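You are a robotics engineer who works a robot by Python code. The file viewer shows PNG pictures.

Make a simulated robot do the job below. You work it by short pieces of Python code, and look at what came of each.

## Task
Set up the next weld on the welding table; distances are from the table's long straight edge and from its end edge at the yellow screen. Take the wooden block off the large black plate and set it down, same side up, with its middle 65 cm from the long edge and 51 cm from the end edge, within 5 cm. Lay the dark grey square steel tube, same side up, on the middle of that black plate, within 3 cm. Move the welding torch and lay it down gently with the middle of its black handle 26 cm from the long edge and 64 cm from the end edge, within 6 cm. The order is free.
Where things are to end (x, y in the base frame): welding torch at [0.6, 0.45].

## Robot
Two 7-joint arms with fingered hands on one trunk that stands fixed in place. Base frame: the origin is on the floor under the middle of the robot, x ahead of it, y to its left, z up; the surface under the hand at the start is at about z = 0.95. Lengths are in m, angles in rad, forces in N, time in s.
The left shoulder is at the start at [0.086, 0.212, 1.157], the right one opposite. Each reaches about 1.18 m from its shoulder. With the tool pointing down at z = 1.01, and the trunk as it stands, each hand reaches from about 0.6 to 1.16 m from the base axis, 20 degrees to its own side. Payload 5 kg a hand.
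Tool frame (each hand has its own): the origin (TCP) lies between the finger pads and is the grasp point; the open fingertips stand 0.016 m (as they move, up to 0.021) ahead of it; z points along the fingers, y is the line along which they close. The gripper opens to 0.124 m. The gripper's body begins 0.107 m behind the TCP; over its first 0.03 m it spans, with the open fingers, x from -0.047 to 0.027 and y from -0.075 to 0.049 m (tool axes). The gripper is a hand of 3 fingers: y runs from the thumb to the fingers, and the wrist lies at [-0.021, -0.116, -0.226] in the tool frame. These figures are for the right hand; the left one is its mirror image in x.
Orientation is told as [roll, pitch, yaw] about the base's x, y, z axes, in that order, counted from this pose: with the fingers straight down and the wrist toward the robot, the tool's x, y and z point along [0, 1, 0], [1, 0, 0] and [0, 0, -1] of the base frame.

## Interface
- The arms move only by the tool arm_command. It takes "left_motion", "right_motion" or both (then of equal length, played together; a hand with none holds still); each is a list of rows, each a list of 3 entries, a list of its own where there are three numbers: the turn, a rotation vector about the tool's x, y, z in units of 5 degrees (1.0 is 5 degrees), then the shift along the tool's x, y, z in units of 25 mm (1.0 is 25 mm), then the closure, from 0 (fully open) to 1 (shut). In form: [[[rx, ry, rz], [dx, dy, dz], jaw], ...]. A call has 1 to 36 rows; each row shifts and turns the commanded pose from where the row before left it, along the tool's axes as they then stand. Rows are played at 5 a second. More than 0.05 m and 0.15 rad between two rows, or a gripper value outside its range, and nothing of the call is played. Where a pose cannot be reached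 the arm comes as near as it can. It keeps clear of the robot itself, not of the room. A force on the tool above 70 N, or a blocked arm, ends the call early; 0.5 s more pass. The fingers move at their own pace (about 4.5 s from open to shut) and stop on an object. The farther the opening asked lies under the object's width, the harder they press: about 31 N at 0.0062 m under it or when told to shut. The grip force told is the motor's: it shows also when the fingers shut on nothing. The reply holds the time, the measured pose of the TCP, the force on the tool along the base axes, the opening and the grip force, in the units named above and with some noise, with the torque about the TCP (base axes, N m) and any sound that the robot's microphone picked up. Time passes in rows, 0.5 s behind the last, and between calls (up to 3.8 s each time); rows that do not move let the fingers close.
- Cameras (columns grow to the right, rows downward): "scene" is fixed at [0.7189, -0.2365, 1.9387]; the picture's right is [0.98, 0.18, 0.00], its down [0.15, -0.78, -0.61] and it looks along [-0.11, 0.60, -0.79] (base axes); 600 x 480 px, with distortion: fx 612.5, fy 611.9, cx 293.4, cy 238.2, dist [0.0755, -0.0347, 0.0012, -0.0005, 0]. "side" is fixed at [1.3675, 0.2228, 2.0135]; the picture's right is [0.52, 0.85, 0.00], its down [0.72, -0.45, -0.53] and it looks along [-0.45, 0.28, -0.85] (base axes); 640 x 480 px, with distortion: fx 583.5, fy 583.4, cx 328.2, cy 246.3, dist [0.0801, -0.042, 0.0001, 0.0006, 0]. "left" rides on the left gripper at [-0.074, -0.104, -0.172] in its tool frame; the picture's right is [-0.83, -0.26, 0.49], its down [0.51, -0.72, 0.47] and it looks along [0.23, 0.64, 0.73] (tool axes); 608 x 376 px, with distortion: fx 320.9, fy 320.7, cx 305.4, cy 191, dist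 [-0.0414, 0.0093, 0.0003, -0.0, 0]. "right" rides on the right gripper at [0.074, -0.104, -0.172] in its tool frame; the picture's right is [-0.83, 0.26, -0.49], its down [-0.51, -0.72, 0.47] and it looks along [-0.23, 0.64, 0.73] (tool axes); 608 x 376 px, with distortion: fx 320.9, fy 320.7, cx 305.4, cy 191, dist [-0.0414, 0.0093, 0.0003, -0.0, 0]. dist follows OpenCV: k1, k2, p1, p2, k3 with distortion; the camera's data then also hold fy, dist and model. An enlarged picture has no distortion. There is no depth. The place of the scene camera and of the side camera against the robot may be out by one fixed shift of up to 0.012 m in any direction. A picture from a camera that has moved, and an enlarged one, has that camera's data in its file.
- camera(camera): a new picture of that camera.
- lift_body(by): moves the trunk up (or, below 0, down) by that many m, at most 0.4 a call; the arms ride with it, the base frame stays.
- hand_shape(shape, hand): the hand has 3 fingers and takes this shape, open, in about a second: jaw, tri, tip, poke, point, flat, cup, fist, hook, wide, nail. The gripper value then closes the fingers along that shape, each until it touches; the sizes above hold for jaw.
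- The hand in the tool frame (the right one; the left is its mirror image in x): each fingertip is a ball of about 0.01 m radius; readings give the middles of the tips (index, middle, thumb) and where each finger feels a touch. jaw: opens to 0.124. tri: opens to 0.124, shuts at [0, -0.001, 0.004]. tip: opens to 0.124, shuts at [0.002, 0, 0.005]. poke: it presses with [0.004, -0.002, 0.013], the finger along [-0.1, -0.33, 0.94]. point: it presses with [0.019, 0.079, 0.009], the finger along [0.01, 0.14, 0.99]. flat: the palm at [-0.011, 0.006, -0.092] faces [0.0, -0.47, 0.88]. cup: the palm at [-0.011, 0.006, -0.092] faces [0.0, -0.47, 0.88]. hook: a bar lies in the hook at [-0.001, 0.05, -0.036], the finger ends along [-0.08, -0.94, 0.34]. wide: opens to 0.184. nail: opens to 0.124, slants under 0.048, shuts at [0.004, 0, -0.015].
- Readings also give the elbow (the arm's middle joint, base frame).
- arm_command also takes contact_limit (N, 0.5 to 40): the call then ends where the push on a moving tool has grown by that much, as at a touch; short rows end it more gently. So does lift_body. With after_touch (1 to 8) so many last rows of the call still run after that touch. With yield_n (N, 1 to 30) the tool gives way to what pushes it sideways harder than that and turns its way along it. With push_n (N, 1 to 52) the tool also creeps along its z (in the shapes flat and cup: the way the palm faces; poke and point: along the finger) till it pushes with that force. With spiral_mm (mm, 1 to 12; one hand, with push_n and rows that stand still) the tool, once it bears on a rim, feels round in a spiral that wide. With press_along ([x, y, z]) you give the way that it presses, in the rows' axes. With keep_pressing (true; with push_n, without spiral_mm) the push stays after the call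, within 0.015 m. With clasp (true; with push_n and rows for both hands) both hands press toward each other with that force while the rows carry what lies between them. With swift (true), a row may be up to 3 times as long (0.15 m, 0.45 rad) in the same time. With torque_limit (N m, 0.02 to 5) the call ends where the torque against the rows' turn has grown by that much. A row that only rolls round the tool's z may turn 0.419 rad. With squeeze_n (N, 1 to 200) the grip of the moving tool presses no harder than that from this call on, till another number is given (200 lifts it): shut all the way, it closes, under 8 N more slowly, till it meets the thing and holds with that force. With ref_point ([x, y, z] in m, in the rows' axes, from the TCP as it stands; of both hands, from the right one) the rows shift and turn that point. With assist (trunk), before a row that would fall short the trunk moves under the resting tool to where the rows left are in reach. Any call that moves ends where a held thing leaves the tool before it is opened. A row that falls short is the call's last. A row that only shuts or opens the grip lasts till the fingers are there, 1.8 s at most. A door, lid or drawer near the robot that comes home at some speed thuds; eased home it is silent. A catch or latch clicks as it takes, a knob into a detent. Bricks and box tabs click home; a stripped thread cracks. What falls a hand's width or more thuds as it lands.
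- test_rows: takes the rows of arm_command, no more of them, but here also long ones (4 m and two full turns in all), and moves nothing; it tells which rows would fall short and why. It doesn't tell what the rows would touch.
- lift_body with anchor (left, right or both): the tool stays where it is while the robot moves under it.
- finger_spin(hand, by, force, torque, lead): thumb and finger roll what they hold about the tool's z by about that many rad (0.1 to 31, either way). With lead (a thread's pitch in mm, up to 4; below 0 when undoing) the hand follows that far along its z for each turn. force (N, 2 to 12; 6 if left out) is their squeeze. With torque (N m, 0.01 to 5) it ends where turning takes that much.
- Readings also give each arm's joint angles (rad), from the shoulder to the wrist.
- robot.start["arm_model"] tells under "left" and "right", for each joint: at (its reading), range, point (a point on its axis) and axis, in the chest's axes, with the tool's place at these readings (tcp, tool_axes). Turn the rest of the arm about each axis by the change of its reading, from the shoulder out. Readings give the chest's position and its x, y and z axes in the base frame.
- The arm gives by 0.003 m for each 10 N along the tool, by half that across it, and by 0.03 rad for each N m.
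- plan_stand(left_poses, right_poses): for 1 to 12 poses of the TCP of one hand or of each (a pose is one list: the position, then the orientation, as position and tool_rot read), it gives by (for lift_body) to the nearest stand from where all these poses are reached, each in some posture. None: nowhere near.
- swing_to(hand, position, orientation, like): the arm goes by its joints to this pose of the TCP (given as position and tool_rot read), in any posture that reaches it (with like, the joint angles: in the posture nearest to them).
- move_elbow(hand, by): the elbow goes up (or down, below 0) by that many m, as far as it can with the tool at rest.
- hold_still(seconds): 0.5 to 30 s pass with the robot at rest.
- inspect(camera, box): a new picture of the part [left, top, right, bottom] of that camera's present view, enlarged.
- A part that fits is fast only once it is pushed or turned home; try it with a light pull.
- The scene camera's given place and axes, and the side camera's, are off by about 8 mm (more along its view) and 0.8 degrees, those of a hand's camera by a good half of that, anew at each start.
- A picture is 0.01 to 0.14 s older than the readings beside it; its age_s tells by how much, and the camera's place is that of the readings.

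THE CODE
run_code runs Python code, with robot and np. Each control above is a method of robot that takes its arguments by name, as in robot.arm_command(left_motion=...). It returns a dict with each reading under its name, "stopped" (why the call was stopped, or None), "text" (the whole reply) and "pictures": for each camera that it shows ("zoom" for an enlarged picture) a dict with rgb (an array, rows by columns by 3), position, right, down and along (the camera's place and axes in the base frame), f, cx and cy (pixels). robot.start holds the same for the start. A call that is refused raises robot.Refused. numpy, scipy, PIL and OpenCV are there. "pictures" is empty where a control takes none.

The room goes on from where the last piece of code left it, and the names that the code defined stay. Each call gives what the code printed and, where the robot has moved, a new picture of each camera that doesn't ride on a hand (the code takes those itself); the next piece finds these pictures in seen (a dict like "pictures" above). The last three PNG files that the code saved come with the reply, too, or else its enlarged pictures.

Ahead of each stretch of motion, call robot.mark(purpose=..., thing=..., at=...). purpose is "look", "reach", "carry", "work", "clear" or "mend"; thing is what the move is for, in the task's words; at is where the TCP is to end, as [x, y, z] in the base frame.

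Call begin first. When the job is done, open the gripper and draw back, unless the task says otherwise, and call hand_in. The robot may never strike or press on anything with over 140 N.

Request:
begin()

```text
The code runs in /workdir/runs/start0.
time: 0.0
left_position: [0.3878, 0.5882, 1.2183]
left_tool_rot: [0.002, 0.001, 0.0]
left_contact_force: [0.6, 0.3, 0.6]
left_torque: [0.0, 0.02, 0.0]
left_opening: 0.1235
left_gripper_force: 0.1
left_shape: jaw
left_fingertips: [[-0.009, 0.071, 0.0036], [0.0157, 0.0711, 0.0049], [0.0002, -0.0725, 0.0025]]
left_joint angles: [0.195, 1.295, 1.415, 2.087, 1.632, -1.97, 0.265]
left_elbow: [0.0568, 0.6819, 1.065]
right_position: [0.856, 0.0608, 1.1984]
right_tool_rot: [0.001, -0.001, 0.001]
right_contact_force: [-0.9, 0.2, 0.2]
right_torque: [0.01, 0.01, 0.02]
right_opening: 0.124
right_gripper_force: 0.1
right_shape: jaw
right_fingertips: [[0.0084, 0.0717, 0.0041], [-0.0162, 0.0722, 0.0048], [0.0, -0.0716, 0.0013]]
right_joint angles: [2.423, 0.319, -1.412, 1.4, -1.916, 1.552, -2.084]
right_elbow: [0.5338, -0.3309, 1.2921]
trunk travel left (down, up): [-0.35, 0.214]
chest position: [0.0691, 0.0002, 1.1676]
chest axes: [[0.8428, 0.0003, -0.5383], [-0.0004, 1.0, 0.0], [0.5383, 0.0002, 0.8428]]
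at 0 s; pictures: scene, side
```

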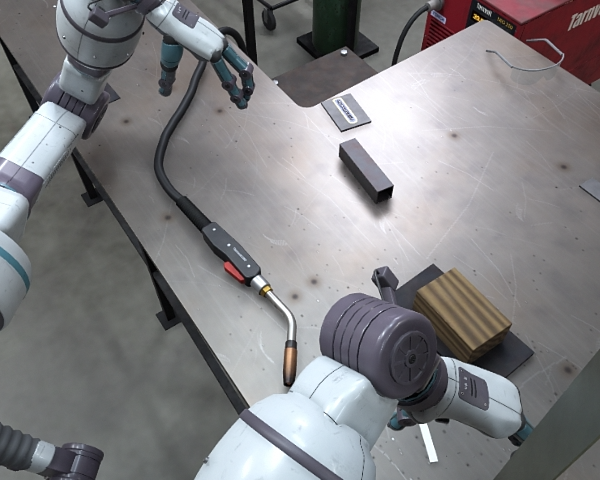

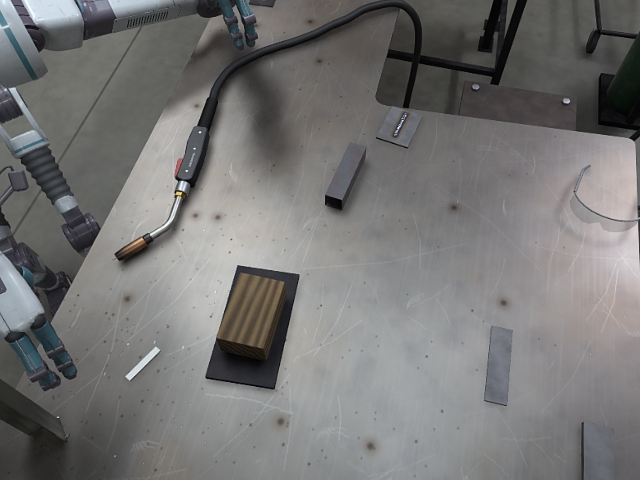

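```python
import numpy as np, cv2
from PIL import Image
print(robot.start.keys())
print(robot.start['text'] if 'text' in robot.start else '')
print(robot.start['arm_model'])
P={}
for c in ['scene','side','left','right']:
    r=robot.camera(camera=c)
    p=r['pictures'][c]; P[c]=p
    print(c,{k:(v if k!='rgb' else v.shape) for k,v in p.items()})
for c in ['left','right']:
    Image.fromarray(P[c]['rgb']).resize((1216,752),Image.LANCZOS).save(c+'.png')
```

```text
dict_keys(['stopped', 'text', 'time', 'left_position', 'left_tool_rot', 'left_contact_force', 'left_torque', 'left_opening', 'left_gripper_force', 'left_shape', 'left_fingertips', 'left_joint angles', 'left_elbow', 'right_position', 'right_tool_rot', 'right_contact_force', 'right_torque', 'right_opening', 'right_gripper_force', 'right_shape', 'right_fingertips', 'right_joint angles', 'right_elbow', 'trunk travel left (down, up)', 'chest position', 'chest axes', 'pictures', 'arm_model'])
time: 0.0
left_position: [0.3878, 0.5882, 1.2183]
left_tool_rot: [0.002, 0.001, 0.0]
left_contact_force: [0.6, 0.3, 0.6]
left_torque: [0.0, 0.02, 0.0]
left_opening: 0.1235
left_gripper_force: 0.1
left_shape: jaw
left_fingertips: [[-0.009, 0.071, 0.0036], [0.0157, 0.0711, 0.0049], [0.0002, -0.0725, 0.0025]]
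left_joint angles: [0.195, 1.295, 1.415, 2.087, 1.632, -1.97, 0.265]
left_elbow: [0.0568, 0.6819, 1.065]
right_position: [0.856, 0.0608, 1.1984]
right_tool_rot: [0.001, -0.001, 0.001]
right_contact_force: [-0.9, 0.2, 0.2]
right_torque: [0.01, 0.01, 0.02]
right_opening: 0.124
right_gripper_force: 0.1
right_shape: jaw
right_fingertips: [[0.0084, 0.0717, 0.0041], [-0.0162, 0.0722, 0.0048], [0.0, -0.0716, 0.0013]]
right_joint angles: [2.423, 0.319, -1.412, 1.4, -1.916, 1.552, -2.084]
right_elbow: [0.5338, -0.3309, 1.2921]
trunk travel left (down, up): [-0.35, 0.214]
chest position: [0.0691, 0.0002, 1.1676]
chest axes: [[0.8428, 0.0003, -0.5383], [-0.0004, 1.0, 0.0], [0.5383, 0.0002, 0.8428]]
{'left': {'at': [0.19495, 1.29451, 1.41511, 2.08724, 1.63223, -1.96995, 0.26442], 'range': [[-1.15192, 2.96706], [-0.40143, 2.56563], [-2.56563, 2.56563], [0.03491, 2.51327], [-2.86234, 2.86234], [-2.00713, 2.00713], [-3.00197, 3.00197]], 'point': [[0.02, 0.1279, 0.0], [0.02, 0.2117, 0.0], [0.0276, 0.3498, -0.0384], [0.0441, 0.6817, -0.0935], [0.0376, 0.6825, 0.0522], [0.0214, 0.6102, 0.3432], [0.0729, 0.6102, 0.324]], 'axis': [[0.0, -1.0, 0.0], [0.9811, 0.0, 0.1938], [-0.0529, -0.9621, 0.2676], [0.9981, -0.0423, 0.0451], [0.054, 0.2407, -0.9691], [-0.0914, -0.9652, -0.2449], [-0.9371, 0.0002, 0.349]], 'slides': [False, False, False, False, False, False, False], 'tcp': [0.2404, 0.5888, 0.2155], 'tool_axes': [[0.0002, 1.0, -0.0001], [0.8427, -0.0001, 0.5384], [0.5384, -0.0001, -0.8427]]}, 'right': {'at': [2.42322, 0.31922, -1.41267, 1.40045, -1.91567, 1.55073, -2.08445], 'range': [[-1.15192, 2.96706], [-0.40143, 2.56563], [-2.56563, 2.56563], [0.03491, 2.51327], [-2.86234, 2.86234], [-2.00713, 2.00713], [-3.00197, 3.00197]], 'point': [[0.02, -0.128, 0.0], [0.02, -0.2117, 0.0], [0.1097, -0.2568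, 0.1026], [0.322, -0.3282, 0.3541], [0.3705, -0.222, 0.4414], [0.4276, 0.0396, 0.5775], [0.4791, 0.0395, 0.5583]], 'axis': [[0.0, -1.0, 0.0], [0.7528, 0.0, -0.6582], [0.625, -0.3138, 0.7148], [-0.776, -0.1496, 0.6128], [0.1901, 0.8708, 0.4533], [-0.3037, 0.4913, -0.8163], [0.9372, -0.0001, -0.3487]], 'slides': [False, False, False, False, False, False, False], 'tcp': [0.6466, 0.0609, 0.4498], 'tool_axes': [[0.0, 1.0, -0.0002], [0.8425, 0.0001, 0.5386], [0.5386, -0.0001, -0.8425]]}}
scene {'position': array([ 0.7189, -0.2365,  1.9387]), 'right': array([0.9829, 0.184 , 0.    ]), 'down': array([ 0.1457, -0.778 , -0.6111]), 'along': array([-0.1125,  0.6006, -0.7916]), 'f': 612.5, 'cx': 293.4, 'cy': 238.2, 'fy': 611.9, 'dist': array([ 0.0755, -0.0347,  0.0012, -0.0005,  0.    ]), 'model': 'radial', 'age_s': 0.022, 'rgb': (480, 600, 3)}
side {'position': array([1.3675, 0.2228, 2.0135]), 'right': array([0.5244, 0.8515, 0.    ]), 'down': array([ 0.7225, -0.445 , -0.5291]), 'along': array([-0.4505,  0.2774, -0.8486]), 'f': 583.5, 'cx': 328.2, 'cy': 246.3, 'fy': 583.4, 'dist': array([ 0.0801, -0.042 ,  0.0001,  0.0006,  0.    ]), 'model': 'radial', 'age_s': 0.017, 'rgb': (480, 640, 3)}
left {'position': array([0.2838, 0.5162, 1.3918]), 'right': array([-0.2622, -0.8303, -0.4917]), 'down': array([-0.7207,  0.5073, -0.4724]), 'along': array([ 0.6417,  0.2306, -0.7315]), 'f': 320.9, 'cx': 305.4, 'cy': 191.0, 'fy': 320.7, 'dist': array([-0.0414,  0.0093,  0.0003, -0.    ,  0.    ]), 'model': 'radial', 'age_s': 0.016, 'rgb': (376, 608, 3)}
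right {'position': array([0.7517, 0.1357, 1.3704]), 'right': array([ 0.2617, -0.8294,  0.4935]), 'down': array([-0.7211, -0.5079, -0.4712]), 'along': array([ 0.6415, -0.2326, -0.731 ]), 'f': 320.9, 'cx': 305.4, 'cy': 191.0, 'fy': 320.7, 'dist': array([-0.0414,  0.0093,  0.0003, -0.    ,  0.    ]), 'model': 'radial', 'age_s': 0.035, 'rgb': (376, 608, 3)}
at 0 s; pictures: left.png, right.png
```

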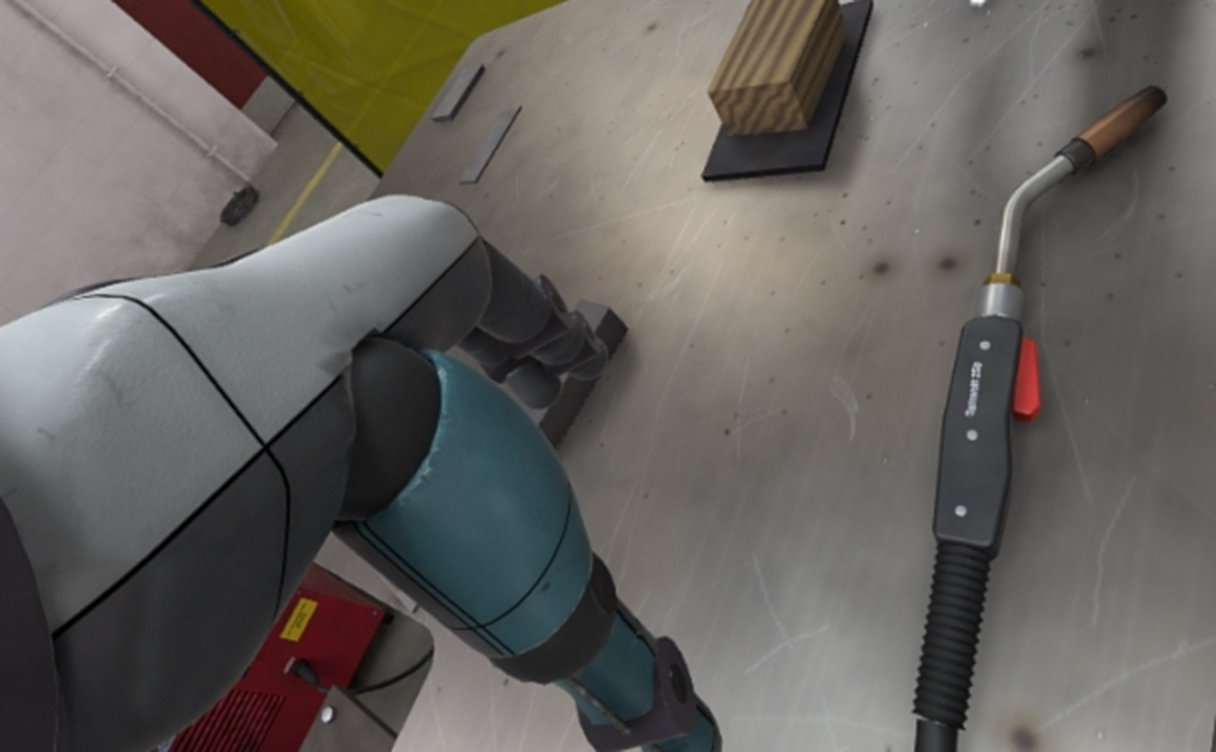

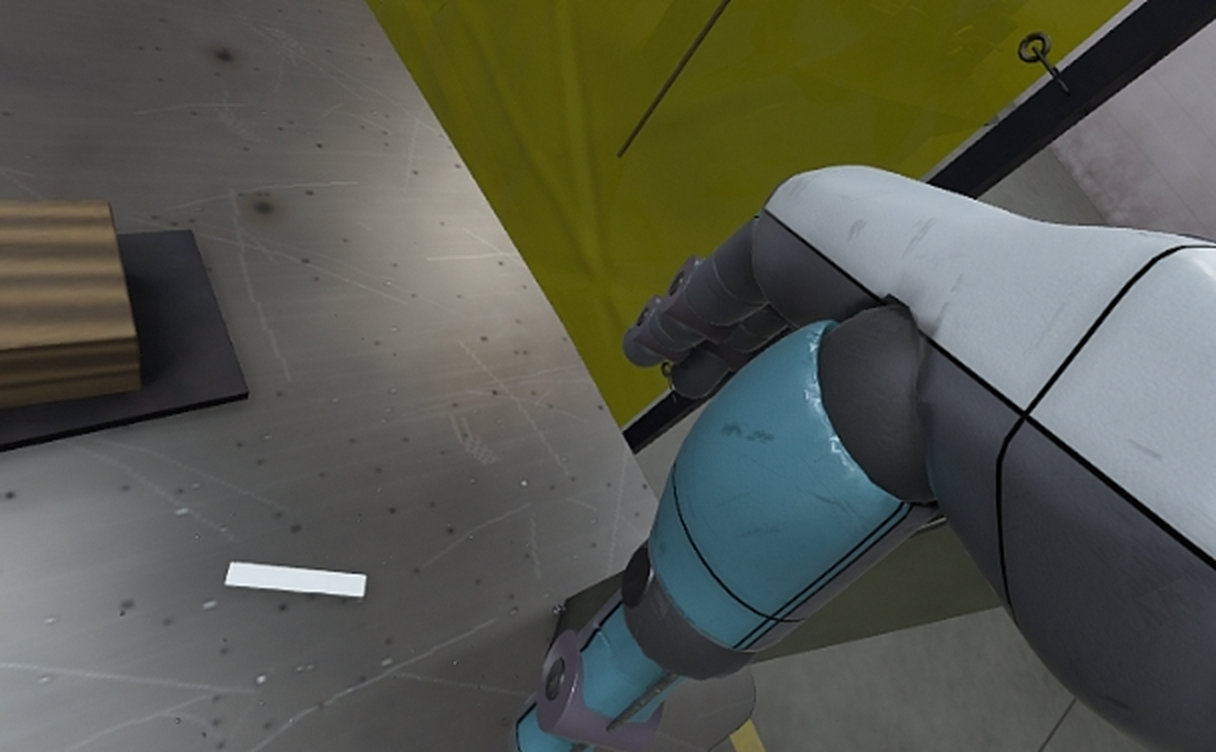

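```python
def Kd(p):
    K=np.array([[p['f'],0,p['cx']],[0,p.get('fy',p['f']),p['cy']],[0,0,1.]]); d=np.array(p.get('dist',np.zeros(5)),float)
    return K,d
def Rc(p):
    R=np.array([p['right'],p['down'],p['along']],float)
    u,s,vt=np.linalg.svd(R); return u@vt
def proj(p,X):
    X=np.asarray(X,float).reshape(-1,3); K,d=Kd(p)
    Y=(X-p['position'])@Rc(p).T
    z=Y[:,2]; x=Y[:,0]/z; y=Y[:,1]/z; r2=x*x+y*y
    k=1+d[0]*r2+d[1]*r2*r2+d[4]*r2**3
    xd=x*k+2*d[2]*x*y+d[3]*(r2+2*x*x); yd=y*k+d[2]*(r2+2*y*y)+2*d[3]*x*y
    uv=np.c_[K[0,0]*xd+K[0,2],K[1,1]*yd+K[1,2]]
    uv[(z<=0.01)|(r2>2.2)]=-1e4
    return uv
def ray(p,uv):
    K,d=Kd(p); n=cv2.undistortPoints(np.array(uv,float).reshape(-1,1,2),K,d).reshape(-1,2)
    v=np.c_[n,np.ones(len(n))]@Rc(p); return v/np.linalg.norm(v,axis=1)[:,None]
def onz(p,uv,z=0.95):
    v=ray(p,uv); t=(z-p['position'][2])/v[:,2]; return p['position']+v*t[:,None]
def tri(obs):
    A=np.zeros((3,3)); b=np.zeros(3); L=[]
    for p,uv in obs:
        v=ray(p,uv)[0]; M=np.eye(3)-np.outer(v,v); A+=M; b+=M@p['position']; L.append((M,p['position']))
    X=np.linalg.solve(A,b); return X,[round(float(np.linalg.norm(M@(X-o))),4) for M,o in L]
def ortho(p,z=0.95,xr=(0,1.6),yr=(-0.2,1.3),s=700,grid=True):
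    xs=np.arange(xr[0],xr[1],1/s); ys=np.arange(yr[1],yr[0],-1/s)
    X,Y=np.meshgrid(xs,ys); uv=proj(p,np.c_[X.ravel(),Y.ravel(),np.full(X.size,z)]).astype(np.float32)
    im=cv2.remap(p['rgb'],uv[:,0].reshape(X.shape),uv[:,1].reshape(X.shape),cv2.INTER_CUBIC)
    if grid:
        ov=im.copy()
        for x in np.arange(np.ceil(xr[0]*10)/10,xr[1],0.1):
            c=int(round((x-xr[0])*s)); cv2.line(ov,(c,0),(c,im.shape[0]),(0,255,255),1); cv2.putText(im,'%.1f'%x,(c+2,12),0,0.45,(255,255,0),1);cv2.putText(ov,'%.1f'%x,(c+2,12),0,0.45,(255,255,0),1)
        for y in np.arange(np.ceil(yr[0]*10)/10,yr[1],0.1):
            c=int(round((yr[1]-y)*s)); cv2.line(ov,(0,c),(im.shape[1],c),(0,255,255),1); cv2.putText(im,'%.1f'%y,(2,c-2),0,0.45,(255,255,0),1);cv2.putText(ov,'%.1f'%y,(2,c-2),0,0.45,(255,255,0),1)
        im=cv2.addWeighted(im,0.7,ov,0.3,0)
    return im
Image.fromarray(ortho(P['scene'])).save('o1.png')
Image.fromarray(ortho(P['side'])).save('o2.png')
a=ortho(P['left']);b=ortho(P['right'])
Image.fromarray(np.hstack([a,b])).save('o3.png')
```

```text
at 0 s; pictures: o1.png, o2.png
```

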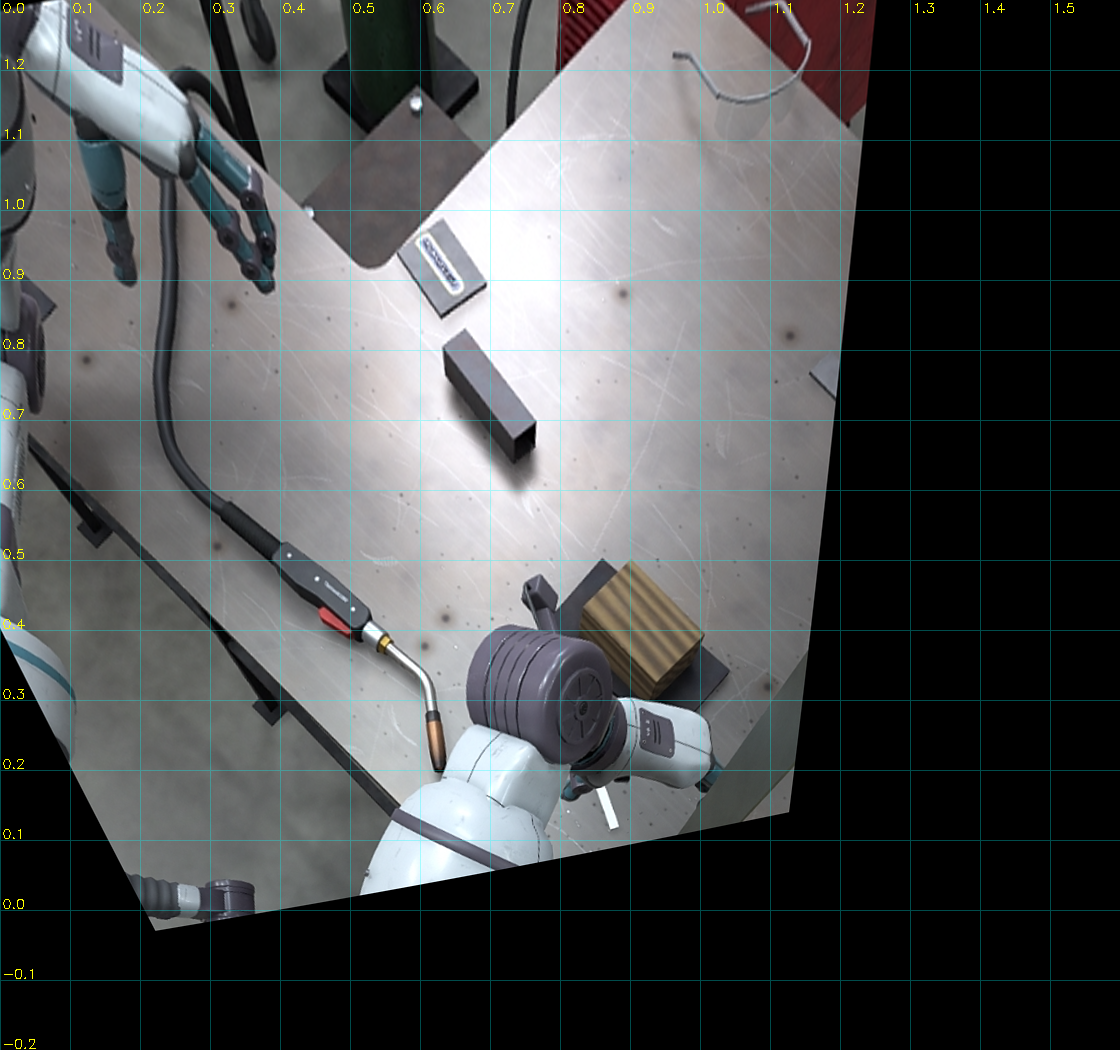

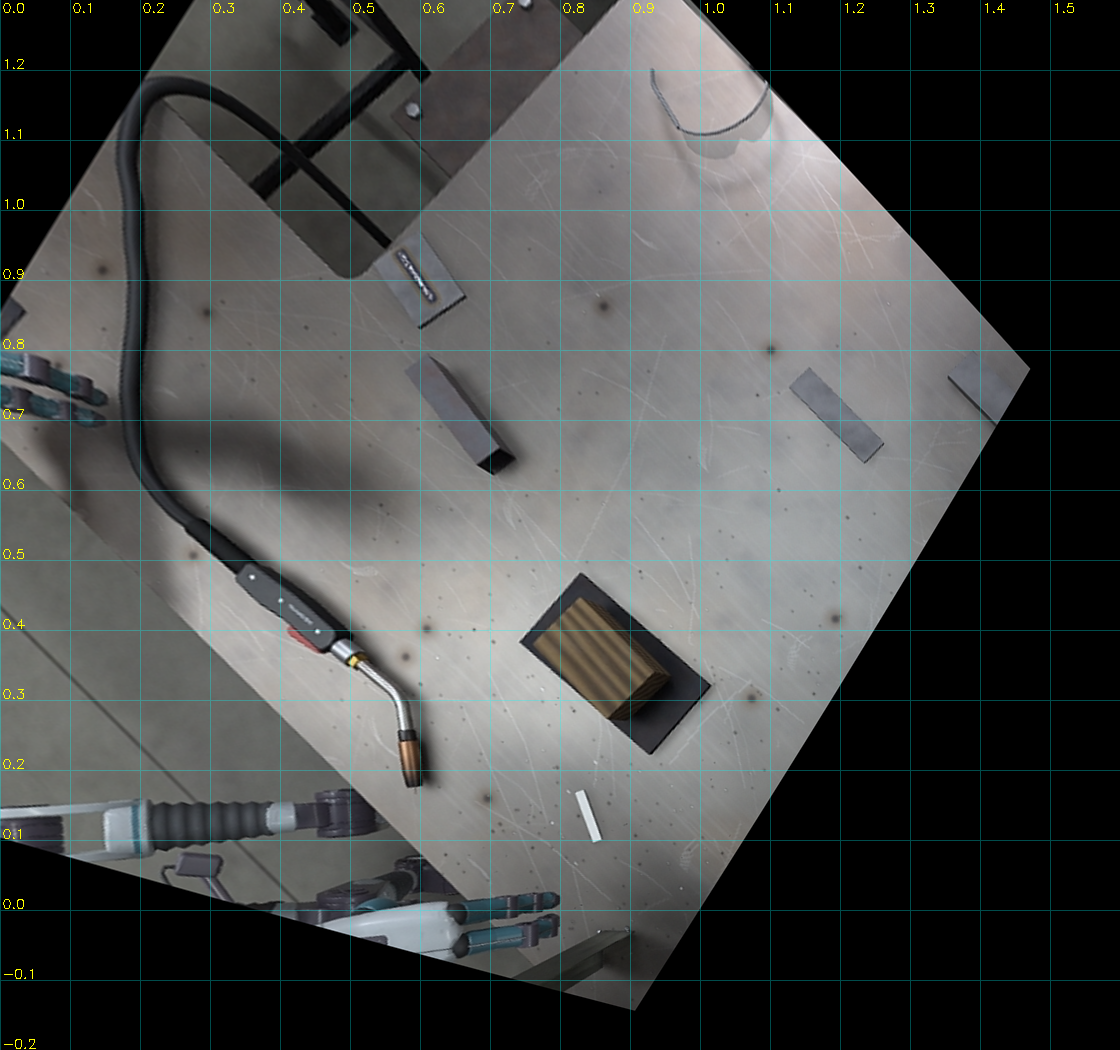

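```python
Image.fromarray(ortho(P['left'],xr=(0.1,1.7),yr=(-0.3,1.2))).save('o1.png')
Image.fromarray(ortho(P['right'],xr=(0.5,1.7),yr=(-0.4,0.7),s=900)).save('o2.png')
```

```text
at 0 s; pictures: o1.png, o2.png
```

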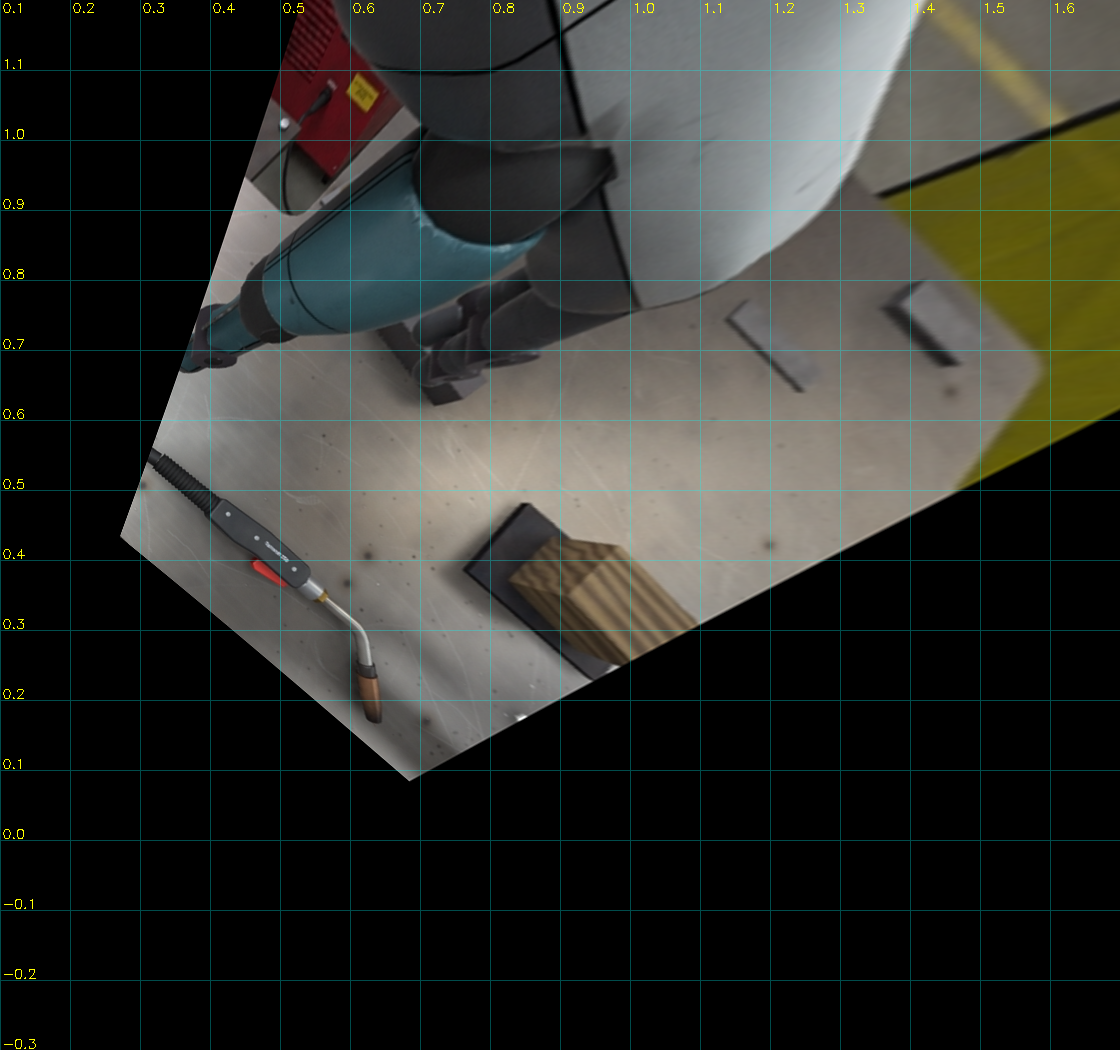

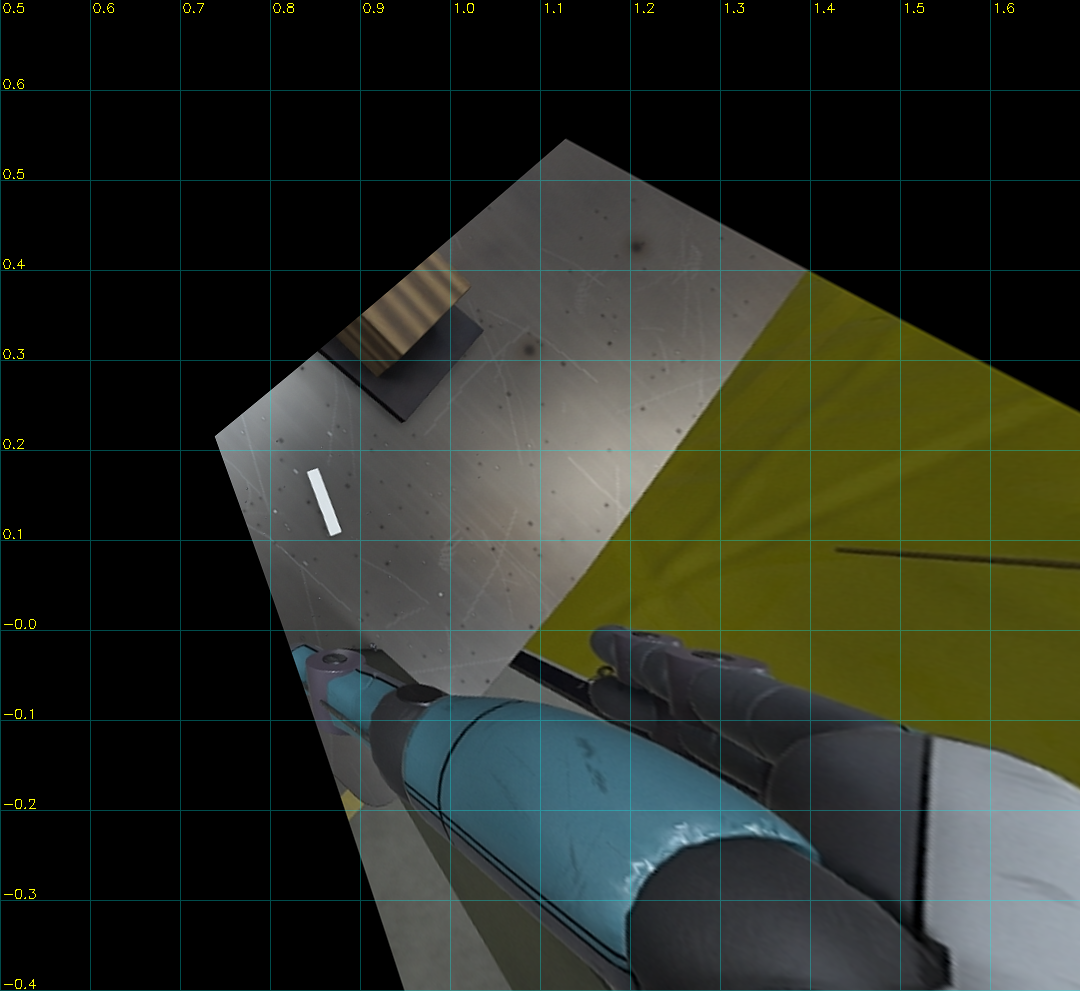

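```python
Z={}
def zoom(name,c,box):
    r=robot.inspect(camera=c,box=box); p=r['pictures']['zoom']; Z[name]=p
    print(name,{k:(v if k!='rgb' else v.shape) for k,v in p.items()}); return p
zoom('side_block','side',[170,255,350,390]);zoom('side_tube','side',[290,100,450,220]);zoom('side_torch','side',[70,90,310,270])
```

```text
side_block {'position': array([1.3675, 0.2228, 2.0135]), 'right': array([0.5244, 0.8515, 0.    ]), 'down': array([ 0.7225, -0.445 , -0.5291]), 'along': array([-0.4505,  0.2774, -0.8486]), 'f': 2083.4, 'cx': 562.0, 'cy': -30.9, 'age_s': 0.017, 'rgb': (480, 640, 3)}
side_tube {'position': array([1.3675, 0.2228, 2.0135]), 'right': array([0.5244, 0.8515, 0.    ]), 'down': array([ 0.7225, -0.445 , -0.5291]), 'along': array([-0.4505,  0.2774, -0.8486]), 'f': 2341.9, 'cx': 153.1, 'cy': 584.7, 'age_s': 0.017, 'rgb': (480, 640, 3)}
side_torch {'position': array([1.3675, 0.2228, 2.0135]), 'right': array([0.5244, 0.8515, 0.    ]), 'down': array([ 0.7225, -0.445 , -0.5291]), 'along': array([-0.4505,  0.2774, -0.8486]), 'f': 1563.3, 'cx': 685.6, 'cy': 416.4, 'age_s': 0.017, 'rgb': (480, 640, 3)}
at 0 s; pictures: 006_zoom.png, 007_zoom.png, 008_zoom.png
```

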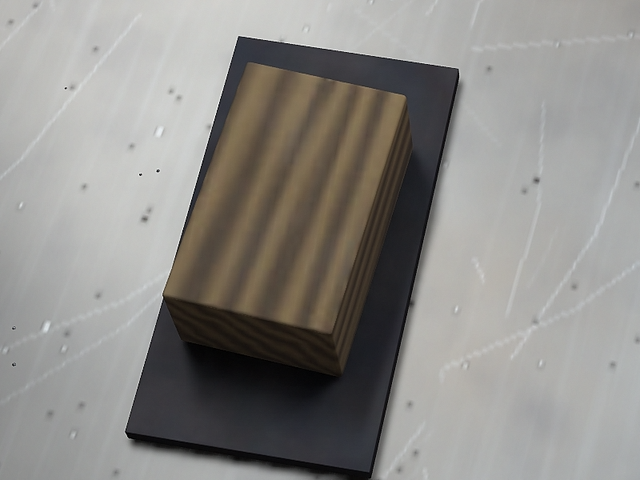

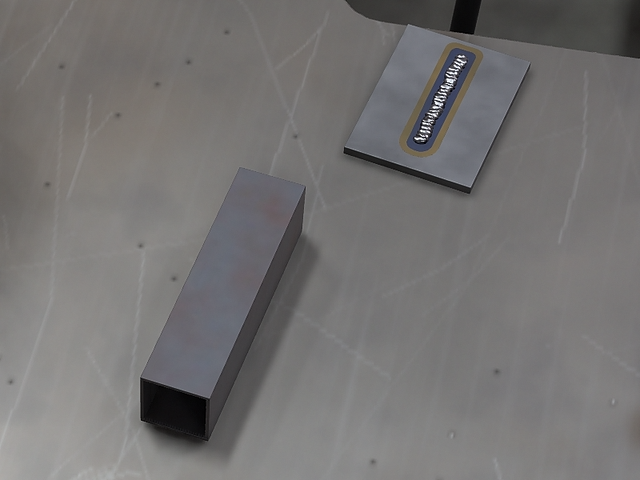

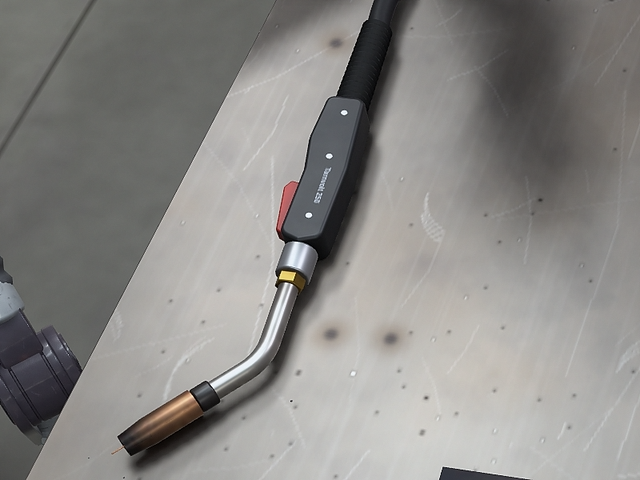

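```python
zoom('scene_block','scene',[385,255,545,383]);zoom('scene_tube','scene',[295,90,445,210]);zoom('scene_torch','scene',[120,190,370,390])
```

```text
scene_block {'position': array([ 0.7189, -0.2365,  1.9387]), 'right': array([0.9829, 0.184 , 0.    ]), 'down': array([ 0.1457, -0.778 , -0.6111]), 'along': array([-0.1125,  0.6006, -0.7916]), 'f': 2300.7, 'cx': -338.5, 'cy': -62.3, 'age_s': 0.022, 'rgb': (479, 600, 3)}
scene_tube {'position': array([ 0.7189, -0.2365,  1.9387]), 'right': array([0.9829, 0.184 , 0.    ]), 'down': array([ 0.1457, -0.778 , -0.6111]), 'along': array([-0.1125,  0.6006, -0.7916]), 'f': 2449.6, 'cx': -5.3, 'cy': 591.3, 'age_s': 0.022, 'rgb': (479, 600, 3)}
scene_torch {'position': array([ 0.7189, -0.2365,  1.9387]), 'right': array([0.9829, 0.184 , 0.    ]), 'down': array([ 0.1457, -0.778 , -0.6111]), 'along': array([-0.1125,  0.6006, -0.7916]), 'f': 1471.4, 'cx': 415.0, 'cy': 115.7, 'age_s': 0.022, 'rgb': (479, 600, 3)}
at 0 s; pictures: 009_zoom.png, 010_zoom.png, 011_zoom.png
```

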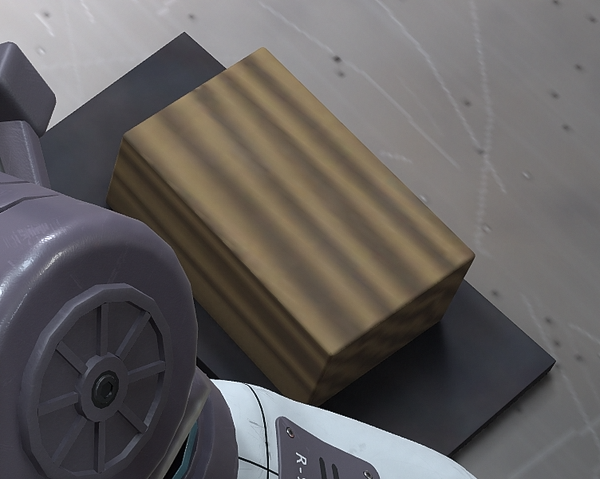

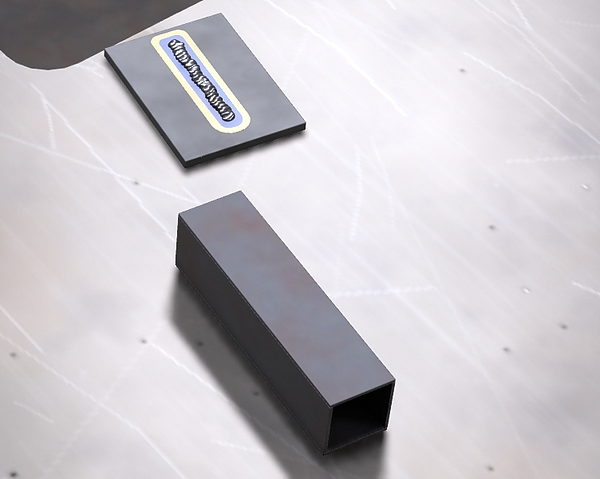

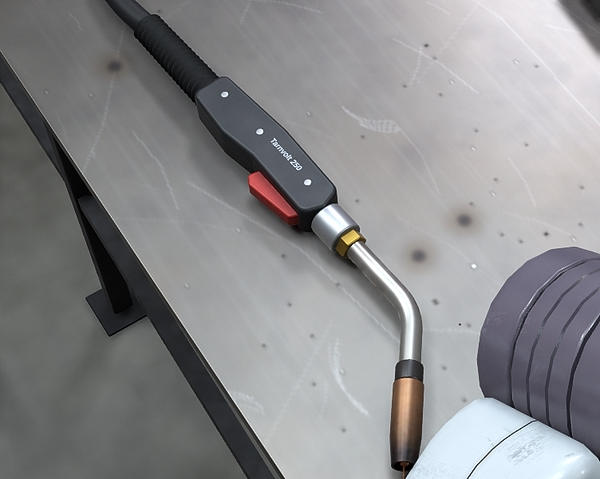

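```python
zoom('left_block','left',[320,0,500,150]);zoom('left_torch','left',[400,110,600,290]);zoom('right_block','right',[0,10,220,230])
```

```text
left_block {'position': array([0.2838, 0.5162, 1.3918]), 'right': array([-0.2622, -0.8303, -0.4917]), 'down': array([-0.7207,  0.5073, -0.4724]), 'along': array([ 0.6417,  0.2306, -0.7315]), 'f': 780.2, 'cx': 43.1, 'cy': 477.3, 'age_s': 0.016, 'rgb': (378, 608, 3)}
left_torch {'position': array([0.2838, 0.5162, 1.3918]), 'right': array([-0.2622, -0.8303, -0.4917]), 'down': array([-0.7207,  0.5073, -0.4724]), 'along': array([ 0.6417,  0.2306, -0.7315]), 'f': 651.4, 'cx': -48.2, 'cy': 170.0, 'age_s': 0.016, 'rgb': (378, 608, 3)}
right_block {'position': array([0.7517, 0.1357, 1.3704]), 'right': array([ 0.2617, -0.8294,  0.4935]), 'down': array([-0.7211, -0.5079, -0.4712]), 'along': array([ 0.6415, -0.2326, -0.731 ]), 'f': 529.6, 'cx': 533.3, 'cy': 311.1, 'age_s': 0.035, 'rgb': (378, 608, 3)}
at 0 s; pictures: 012_zoom.png, 013_zoom.png, 014_zoom.png
```

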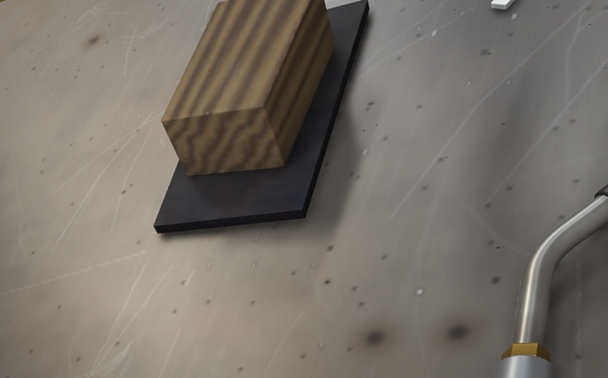

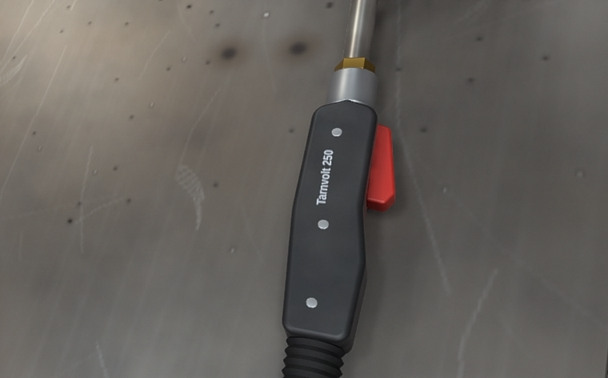

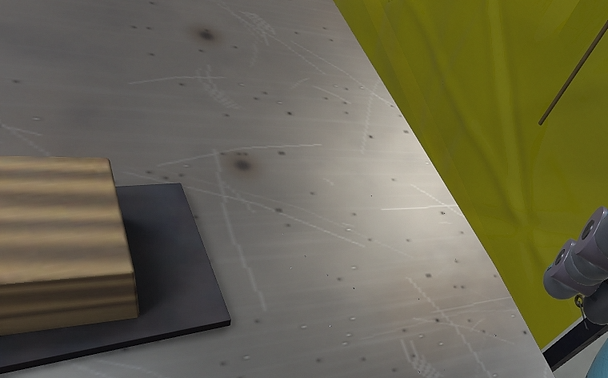

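```python
zoom('side_post','side',[0,280,240,460]);zoom('side_br','side',[240,270,520,480]);zoom('scene_lh','scene',[130,20,290,148])
```

```text
side_post {'position': array([1.3675, 0.2228, 2.0135]), 'right': array([0.5244, 0.8515, 0.    ]), 'down': array([ 0.7225, -0.445 , -0.5291]), 'along': array([-0.4505,  0.2774, -0.8486]), 'f': 1570.5, 'cx': 870.5, 'cy': -89.0, 'age_s': 0.017, 'rgb': (480, 640, 3)}
side_br {'position': array([1.3675, 0.2228, 2.0135]), 'right': array([0.5244, 0.8515, 0.    ]), 'down': array([ 0.7225, -0.445 , -0.5291]), 'along': array([-0.4505,  0.2774, -0.8486]), 'f': 1342.6, 'cx': 202.5, 'cy': -52.7, 'age_s': 0.017, 'rgb': (480, 640, 3)}
scene_lh {'position': array([ 0.7189, -0.2365,  1.9387]), 'right': array([0.9829, 0.184 , 0.    ]), 'down': array([ 0.1457, -0.778 , -0.6111]), 'along': array([-0.1125,  0.6006, -0.7916]), 'f': 2308.0, 'cx': 611.9, 'cy': 816.8, 'age_s': 0.022, 'rgb': (479, 600, 3)}
at 0 s; pictures: 015_zoom.png, 016_zoom.png, 017_zoom.png
```

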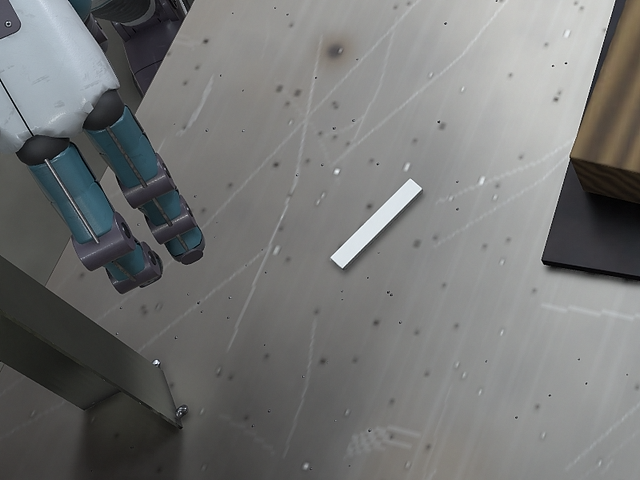

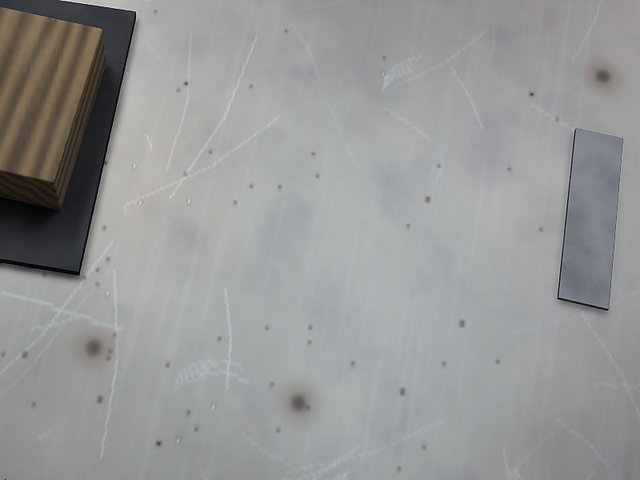

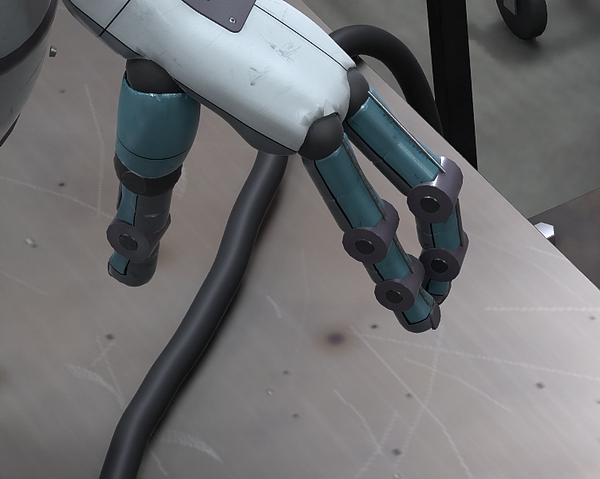

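```python
from scipy.optimize import least_squares
from scipy.spatial.transform import Rotation as Rot
def blob(p,uv,r=5):
    g=cv2.GaussianBlur(p['rgb'].astype(float).mean(2),(0,0),1.0); u,v=int(round(uv[0])),int(round(uv[1]))
    w=g[v-r:v+r+1,u-r:u+r+1]; w=np.clip((w.min()+np.median(w))/2-w,0,None); yy,xx=np.mgrid[v-r:v+r+1,u-r:u+r+1]
    return [(w*xx).sum()/w.sum(),(w*yy).sum()/w.sum()]
def fo(c,xy): return (c,P[c],blob(P[c],proj(P[c],[xy[0],xy[1],0.95])[0]))
def zo(n,uv): return (n.split('_')[0],Z[n],uv)
O={ # table points
'A':[zo('side_torch',(390,339)),zo('scene_torch',(464,220)),zo('left_torch',(229,52.5))],
'B':[zo('side_torch',(331,334)),zo('scene_torch',(418,256)),zo('left_torch',(297,48))],
'C':[zo('side_torch',(336,43)),zo('scene_torch',(114,66)),fo('left',(0.305,0.508))],
'D':[zo('side_br',(93,347)),zo('right_block',(242,165)),fo('scene',(1.097,0.318))],
'E':[zo('side_br',(298,403)),zo('right_block',(206,34)),zo('left_block',(93,40))],
'F':[zo('side_post',(334,50)),fo('left',(0.708,0.170))],
'G':[fo('scene',(0.89,0.88)),fo('side',(0.861,0.863))],
'H':[fo('scene',(1.129,0.821)),zo('side_br',(602,76))],
'I':[zo('scene_lh',(335,339)),fo('side',(0.296,0.853))],
}
tab=list(O)
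O.update({
's1':[zo('side_torch',(344,112.5)),zo('scene_torch',(224.5,94)),zo('left_torch',(311.5,302.5))],
's2':[zo('side_torch',(329,156)),zo('scene_torch',(259.5,131)),zo('left_torch',(323,224.5))],
's3':[zo('side_torch',(308.5,215)),zo('scene_torch',(307,182)),zo('left_torch',(336.5,132))],
'pN':[zo('side_block',(459,69)),zo('scene_block',(184,32)),zo('left_block',(153,226))],
'pW':[zo('side_block',(238,37)),zo('left_block',(304,209))],
'pS':[zo('side_block',(125,432)),zo('right_block',(230,319))],
'pE':[zo('side_block',(371,473)),zo('scene_block',(555,361)),zo('right_block',(181,183))],
'bN':[zo('side_block',(406,95)),zo('scene_block',(264,47)),zo('left_block',(161,121))],
'bW':[zo('side_block',(247,62)),zo('scene_block',(123,135)),zo('left_block',(265,106))],
'bS':[zo('side_block',(163,296)),zo('scene_block',(331,357)),zo('right_block',(134,272))],
'bE':[zo('side_block',(332,333)),zo('scene_block',(475,254)),zo('right_block',(109,158))],
'bSb':[zo('side_block',(183,340)),zo('right_block',(138,317))],
'bEb':[zo('side_block',(341,376)),zo('scene_block',(440,320))],
'tN':[zo('side_tube',(305,186)),zo('scene_tube',(241,191))],
'tW':[zo('side_tube',(240,167.5)),zo('scene_tube',(178,213))],
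'tS':[zo('side_tube',(140.5,377)),zo('scene_tube',(330,405))],
'tE':[zo('side_tube',(210,399)),zo('scene_tube',(395,379))],
'tEb':[zo('side_tube',(208,441)),zo('scene_tube',(387,429))],
'tSb':[zo('side_tube',(140,420)),zo('scene_tube',(324,455))],
'c1':[zo('side_tube',(344,147)),zo('scene_tube',(184,162))],
'c2':[zo('side_tube',(471,188)),zo('scene_tube',(305,122))],
'c3':[zo('side_tube',(530,61)),zo('scene_tube',(221,13))],
'c4':[zo('side_tube',(409,24.5)),zo('scene_tube',(104,49))],
})
cams=['scene','side','left','right']
def corr(p,d):
    q=dict(p); R=Rc(p); R2=Rot.from_rotvec(d[3:]).as_matrix()@R
    q['position']=p['position']+d[:3]@R; q['right'],q['down'],q['along']=R2; return q
def BA(O,tab,zprior=(0.95,0.005)):
    names=list(O); X0=np.array([tri([(p,uv) for c,p,uv in O[n]])[0] for n in names])
    def res(x):
        D={c:x[6*i:6*i+6] for i,c in enumerate(cams)}; zt=x[24]; X=x[25:].reshape(-1,3); r=[]
        for n,Xi in zip(names,X):
            for c,p,uv in O[n]:
                r+=list((proj(corr(p,D[c]),Xi)[0]-uv)/(1.0 if 'dist' not in p else 0.6))
            if n in tab: r.append((Xi[2]-zt)/0.0003)
        for c in cams:
            s=1 if c in('scene','side') else 0.5
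            r+=list(D[c][:3]/(0.008 if s==1 else 0.003))+list(D[c][3:]/(0.009*s))
        r.append((zt-zprior[0])/zprior[1]); return np.array(r)
    s=least_squares(res,np.r_[np.zeros(24),0.95,X0.ravel()],loss='soft_l1',f_scale=2,x_scale=0.01)
    x=s.x; return {c:x[6*i:6*i+6] for i,c in enumerate(cams)},x[24],dict(zip(names,x[25:].reshape(-1,3))),s
D,zt,X,s=BA(O,tab)
np.set_printoptions(precision=4,suppress=True)
print(D,zt,np.sqrt(np.mean(s.fun**2)),np.abs(s.fun).max())
for n in X: print(n,X[n])
```

```text
{'scene': array([ 0.0012,  0.0047,  0.0009,  0.0047,  0.0088, -0.0024]), 'side': array([ 0.0093, -0.0006,  0.0064,  0.011 , -0.0005,  0.0018]), 'left': array([-0.0019, -0.0014, -0.0013,  0.0005, -0.0003,  0.0016]), 'right': array([ 0.0006,  0.0016, -0.0001,  0.0051, -0.0026,  0.0003])} 0.9472872274279205 0.3622111723053103 1.2177815527056364
A [0.6295 0.4045 0.9473]
B [0.5999 0.3654 0.9472]
C [0.3036 0.507  0.9473]
D [1.0866 0.3072 0.9472]
E [1.2065 0.421  0.9473]
F [0.7133 0.1647 0.9473]
G [0.8787 0.8613 0.9473]
H [1.1146 0.8009 0.9473]
I [0.3239 0.8476 0.9473]
s1 [0.4165 0.4695 0.9804]
s2 [0.4547 0.4376 0.9804]
s3 [0.5046 0.3959 0.9805]
pN [0.8502 0.4834 0.9556]
pW [0.7648 0.3846 0.9553]
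pS [0.9451 0.2274 0.9545]
pE [1.031  0.3261 0.9541]
bN [0.8801 0.4362 1.0173]
bW [0.8168 0.373  1.017 ]
bS [0.9148 0.2749 1.0154]
bE [0.9779 0.3384 1.0166]
bSb [0.9147 0.2756 0.9534]
bEb [0.9777 0.3375 0.9558]
tN [0.659  0.7719 0.9867]
tW [0.6272 0.7484 0.9861]
tS [0.7245 0.6221 0.9864]
tE [0.756  0.6467 0.9857]
tEb [0.7564 0.6461 0.9471]
tSb [0.7253 0.6212 0.948 ]
c1 [0.6211 0.8273 0.9515]
c2 [0.6867 0.8732 0.952 ]
c3 [0.6246 0.9614 0.9536]
c4 [0.5591 0.9174 0.9516]
at 0 s; pictures: none, as the robot has not moved
```

```python
def C(c,p=None): return corr(P[c] if p is None else p,D[c])
def CZ(n): return corr(Z[n],D[n.split('_')[0]])
le=np.vstack([onz(CZ('side_torch'),[(276,0),(155,235),(27,479)],zt),onz(CZ('scene_torch'),[(0,52),(283,479)],zt),onz(CZ('side_post'),[(190,10),(48,283)],zt)])
print(le)
ee=np.vstack([onz(CZ('right_block'),[(333,0),(445,185),(545,355)],zt),onz(C('right'),[(658/2,495/2)],zt),onz(C('left'),[(565/2,0),(490/2,31/2)],zt)])
print(ee)
def fit(p):
    m=p[:,:2].mean(0); d=np.linalg.svd(p[:,:2]-m)[2][0]; n=np.array([-d[1],d[0]]); print(np.degrees(np.arctan2(d[1],d[0])),(p[:,:2]-m)@n); return m,n
m1,n1=fit(le); m2,n2=fit(ee)
if (np.array([.9,.35])-m1)@n1<0:n1=-n1
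if (np.array([.9,.35])-m2)@n2<0:n2=-n2
def tgt(a,b): return np.linalg.solve(np.array([n1,n2]),[a+m1@n1,b+m2@n2])
print('corner',tgt(0,0),'torch',tgt(.26,.64),'block',tgt(.65,.51))
xr=(0.0,1.7);yr=(-0.3,1.35);s_=620
ims=[ortho(C(c),zt,xr,yr,s_) for c in ['side','right','left']]
raw=[ortho(C(c),zt,xr,yr,s_,False) for c in ['side','right','left']]
im=ims[2].copy()
for i in (1,0):
    m=raw[i].sum(2)>0; im[m]=ims[i][m]
px=lambda q:(int((q[0]-xr[0])*s_),int((yr[1]-q[1])*s_))
cv2.line(im,px(tgt(0,0)),px(tgt(0,1.5)),(255,0,0),1);cv2.line(im,px(tgt(0,0)),px(tgt(1.5,0)),(255,0,0),1)
cv2.circle(im,px(tgt(.26,.64)),int(.06*s_),(0,255,0),1);cv2.circle(im,px(tgt(.65,.51)),int(.05*s_),(0,255,0),1)
Image.fromarray(im).save('o1.png')
```

```text
[[ 0.2232  0.4825  0.9473]
 [ 0.4282  0.2802  0.9473]
 [ 0.6013  0.1068  0.9473]
 [ 0.1999  0.5041  0.9473]
 [ 0.5395  0.1643  0.9473]
 [ 0.6241  0.084   0.9473]
 [ 0.779  -0.0701  0.9473]]
[[ 1.3834  0.3793  0.9473]
 [ 1.2118  0.1473  0.9473]
 [ 1.0756 -0.0313  0.9473]
 [ 1.0385 -0.0764  0.9473]
 [ 1.4783  0.5004  0.9473]
 [ 1.5826  0.6458  0.9473]]
-44.81113743119817 [ 0.0005  0.0014  0.0004 -0.0006 -0.0023  0.0003  0.0002]
-126.99754004858394 [-0.0008  0.0019  0.0005 -0.002   0.0022 -0.0019]
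corner [ 0.9314 -0.2218] torch [0.631  0.4431] block [0.961 0.665]
at 0 s; pictures: o1.png
```

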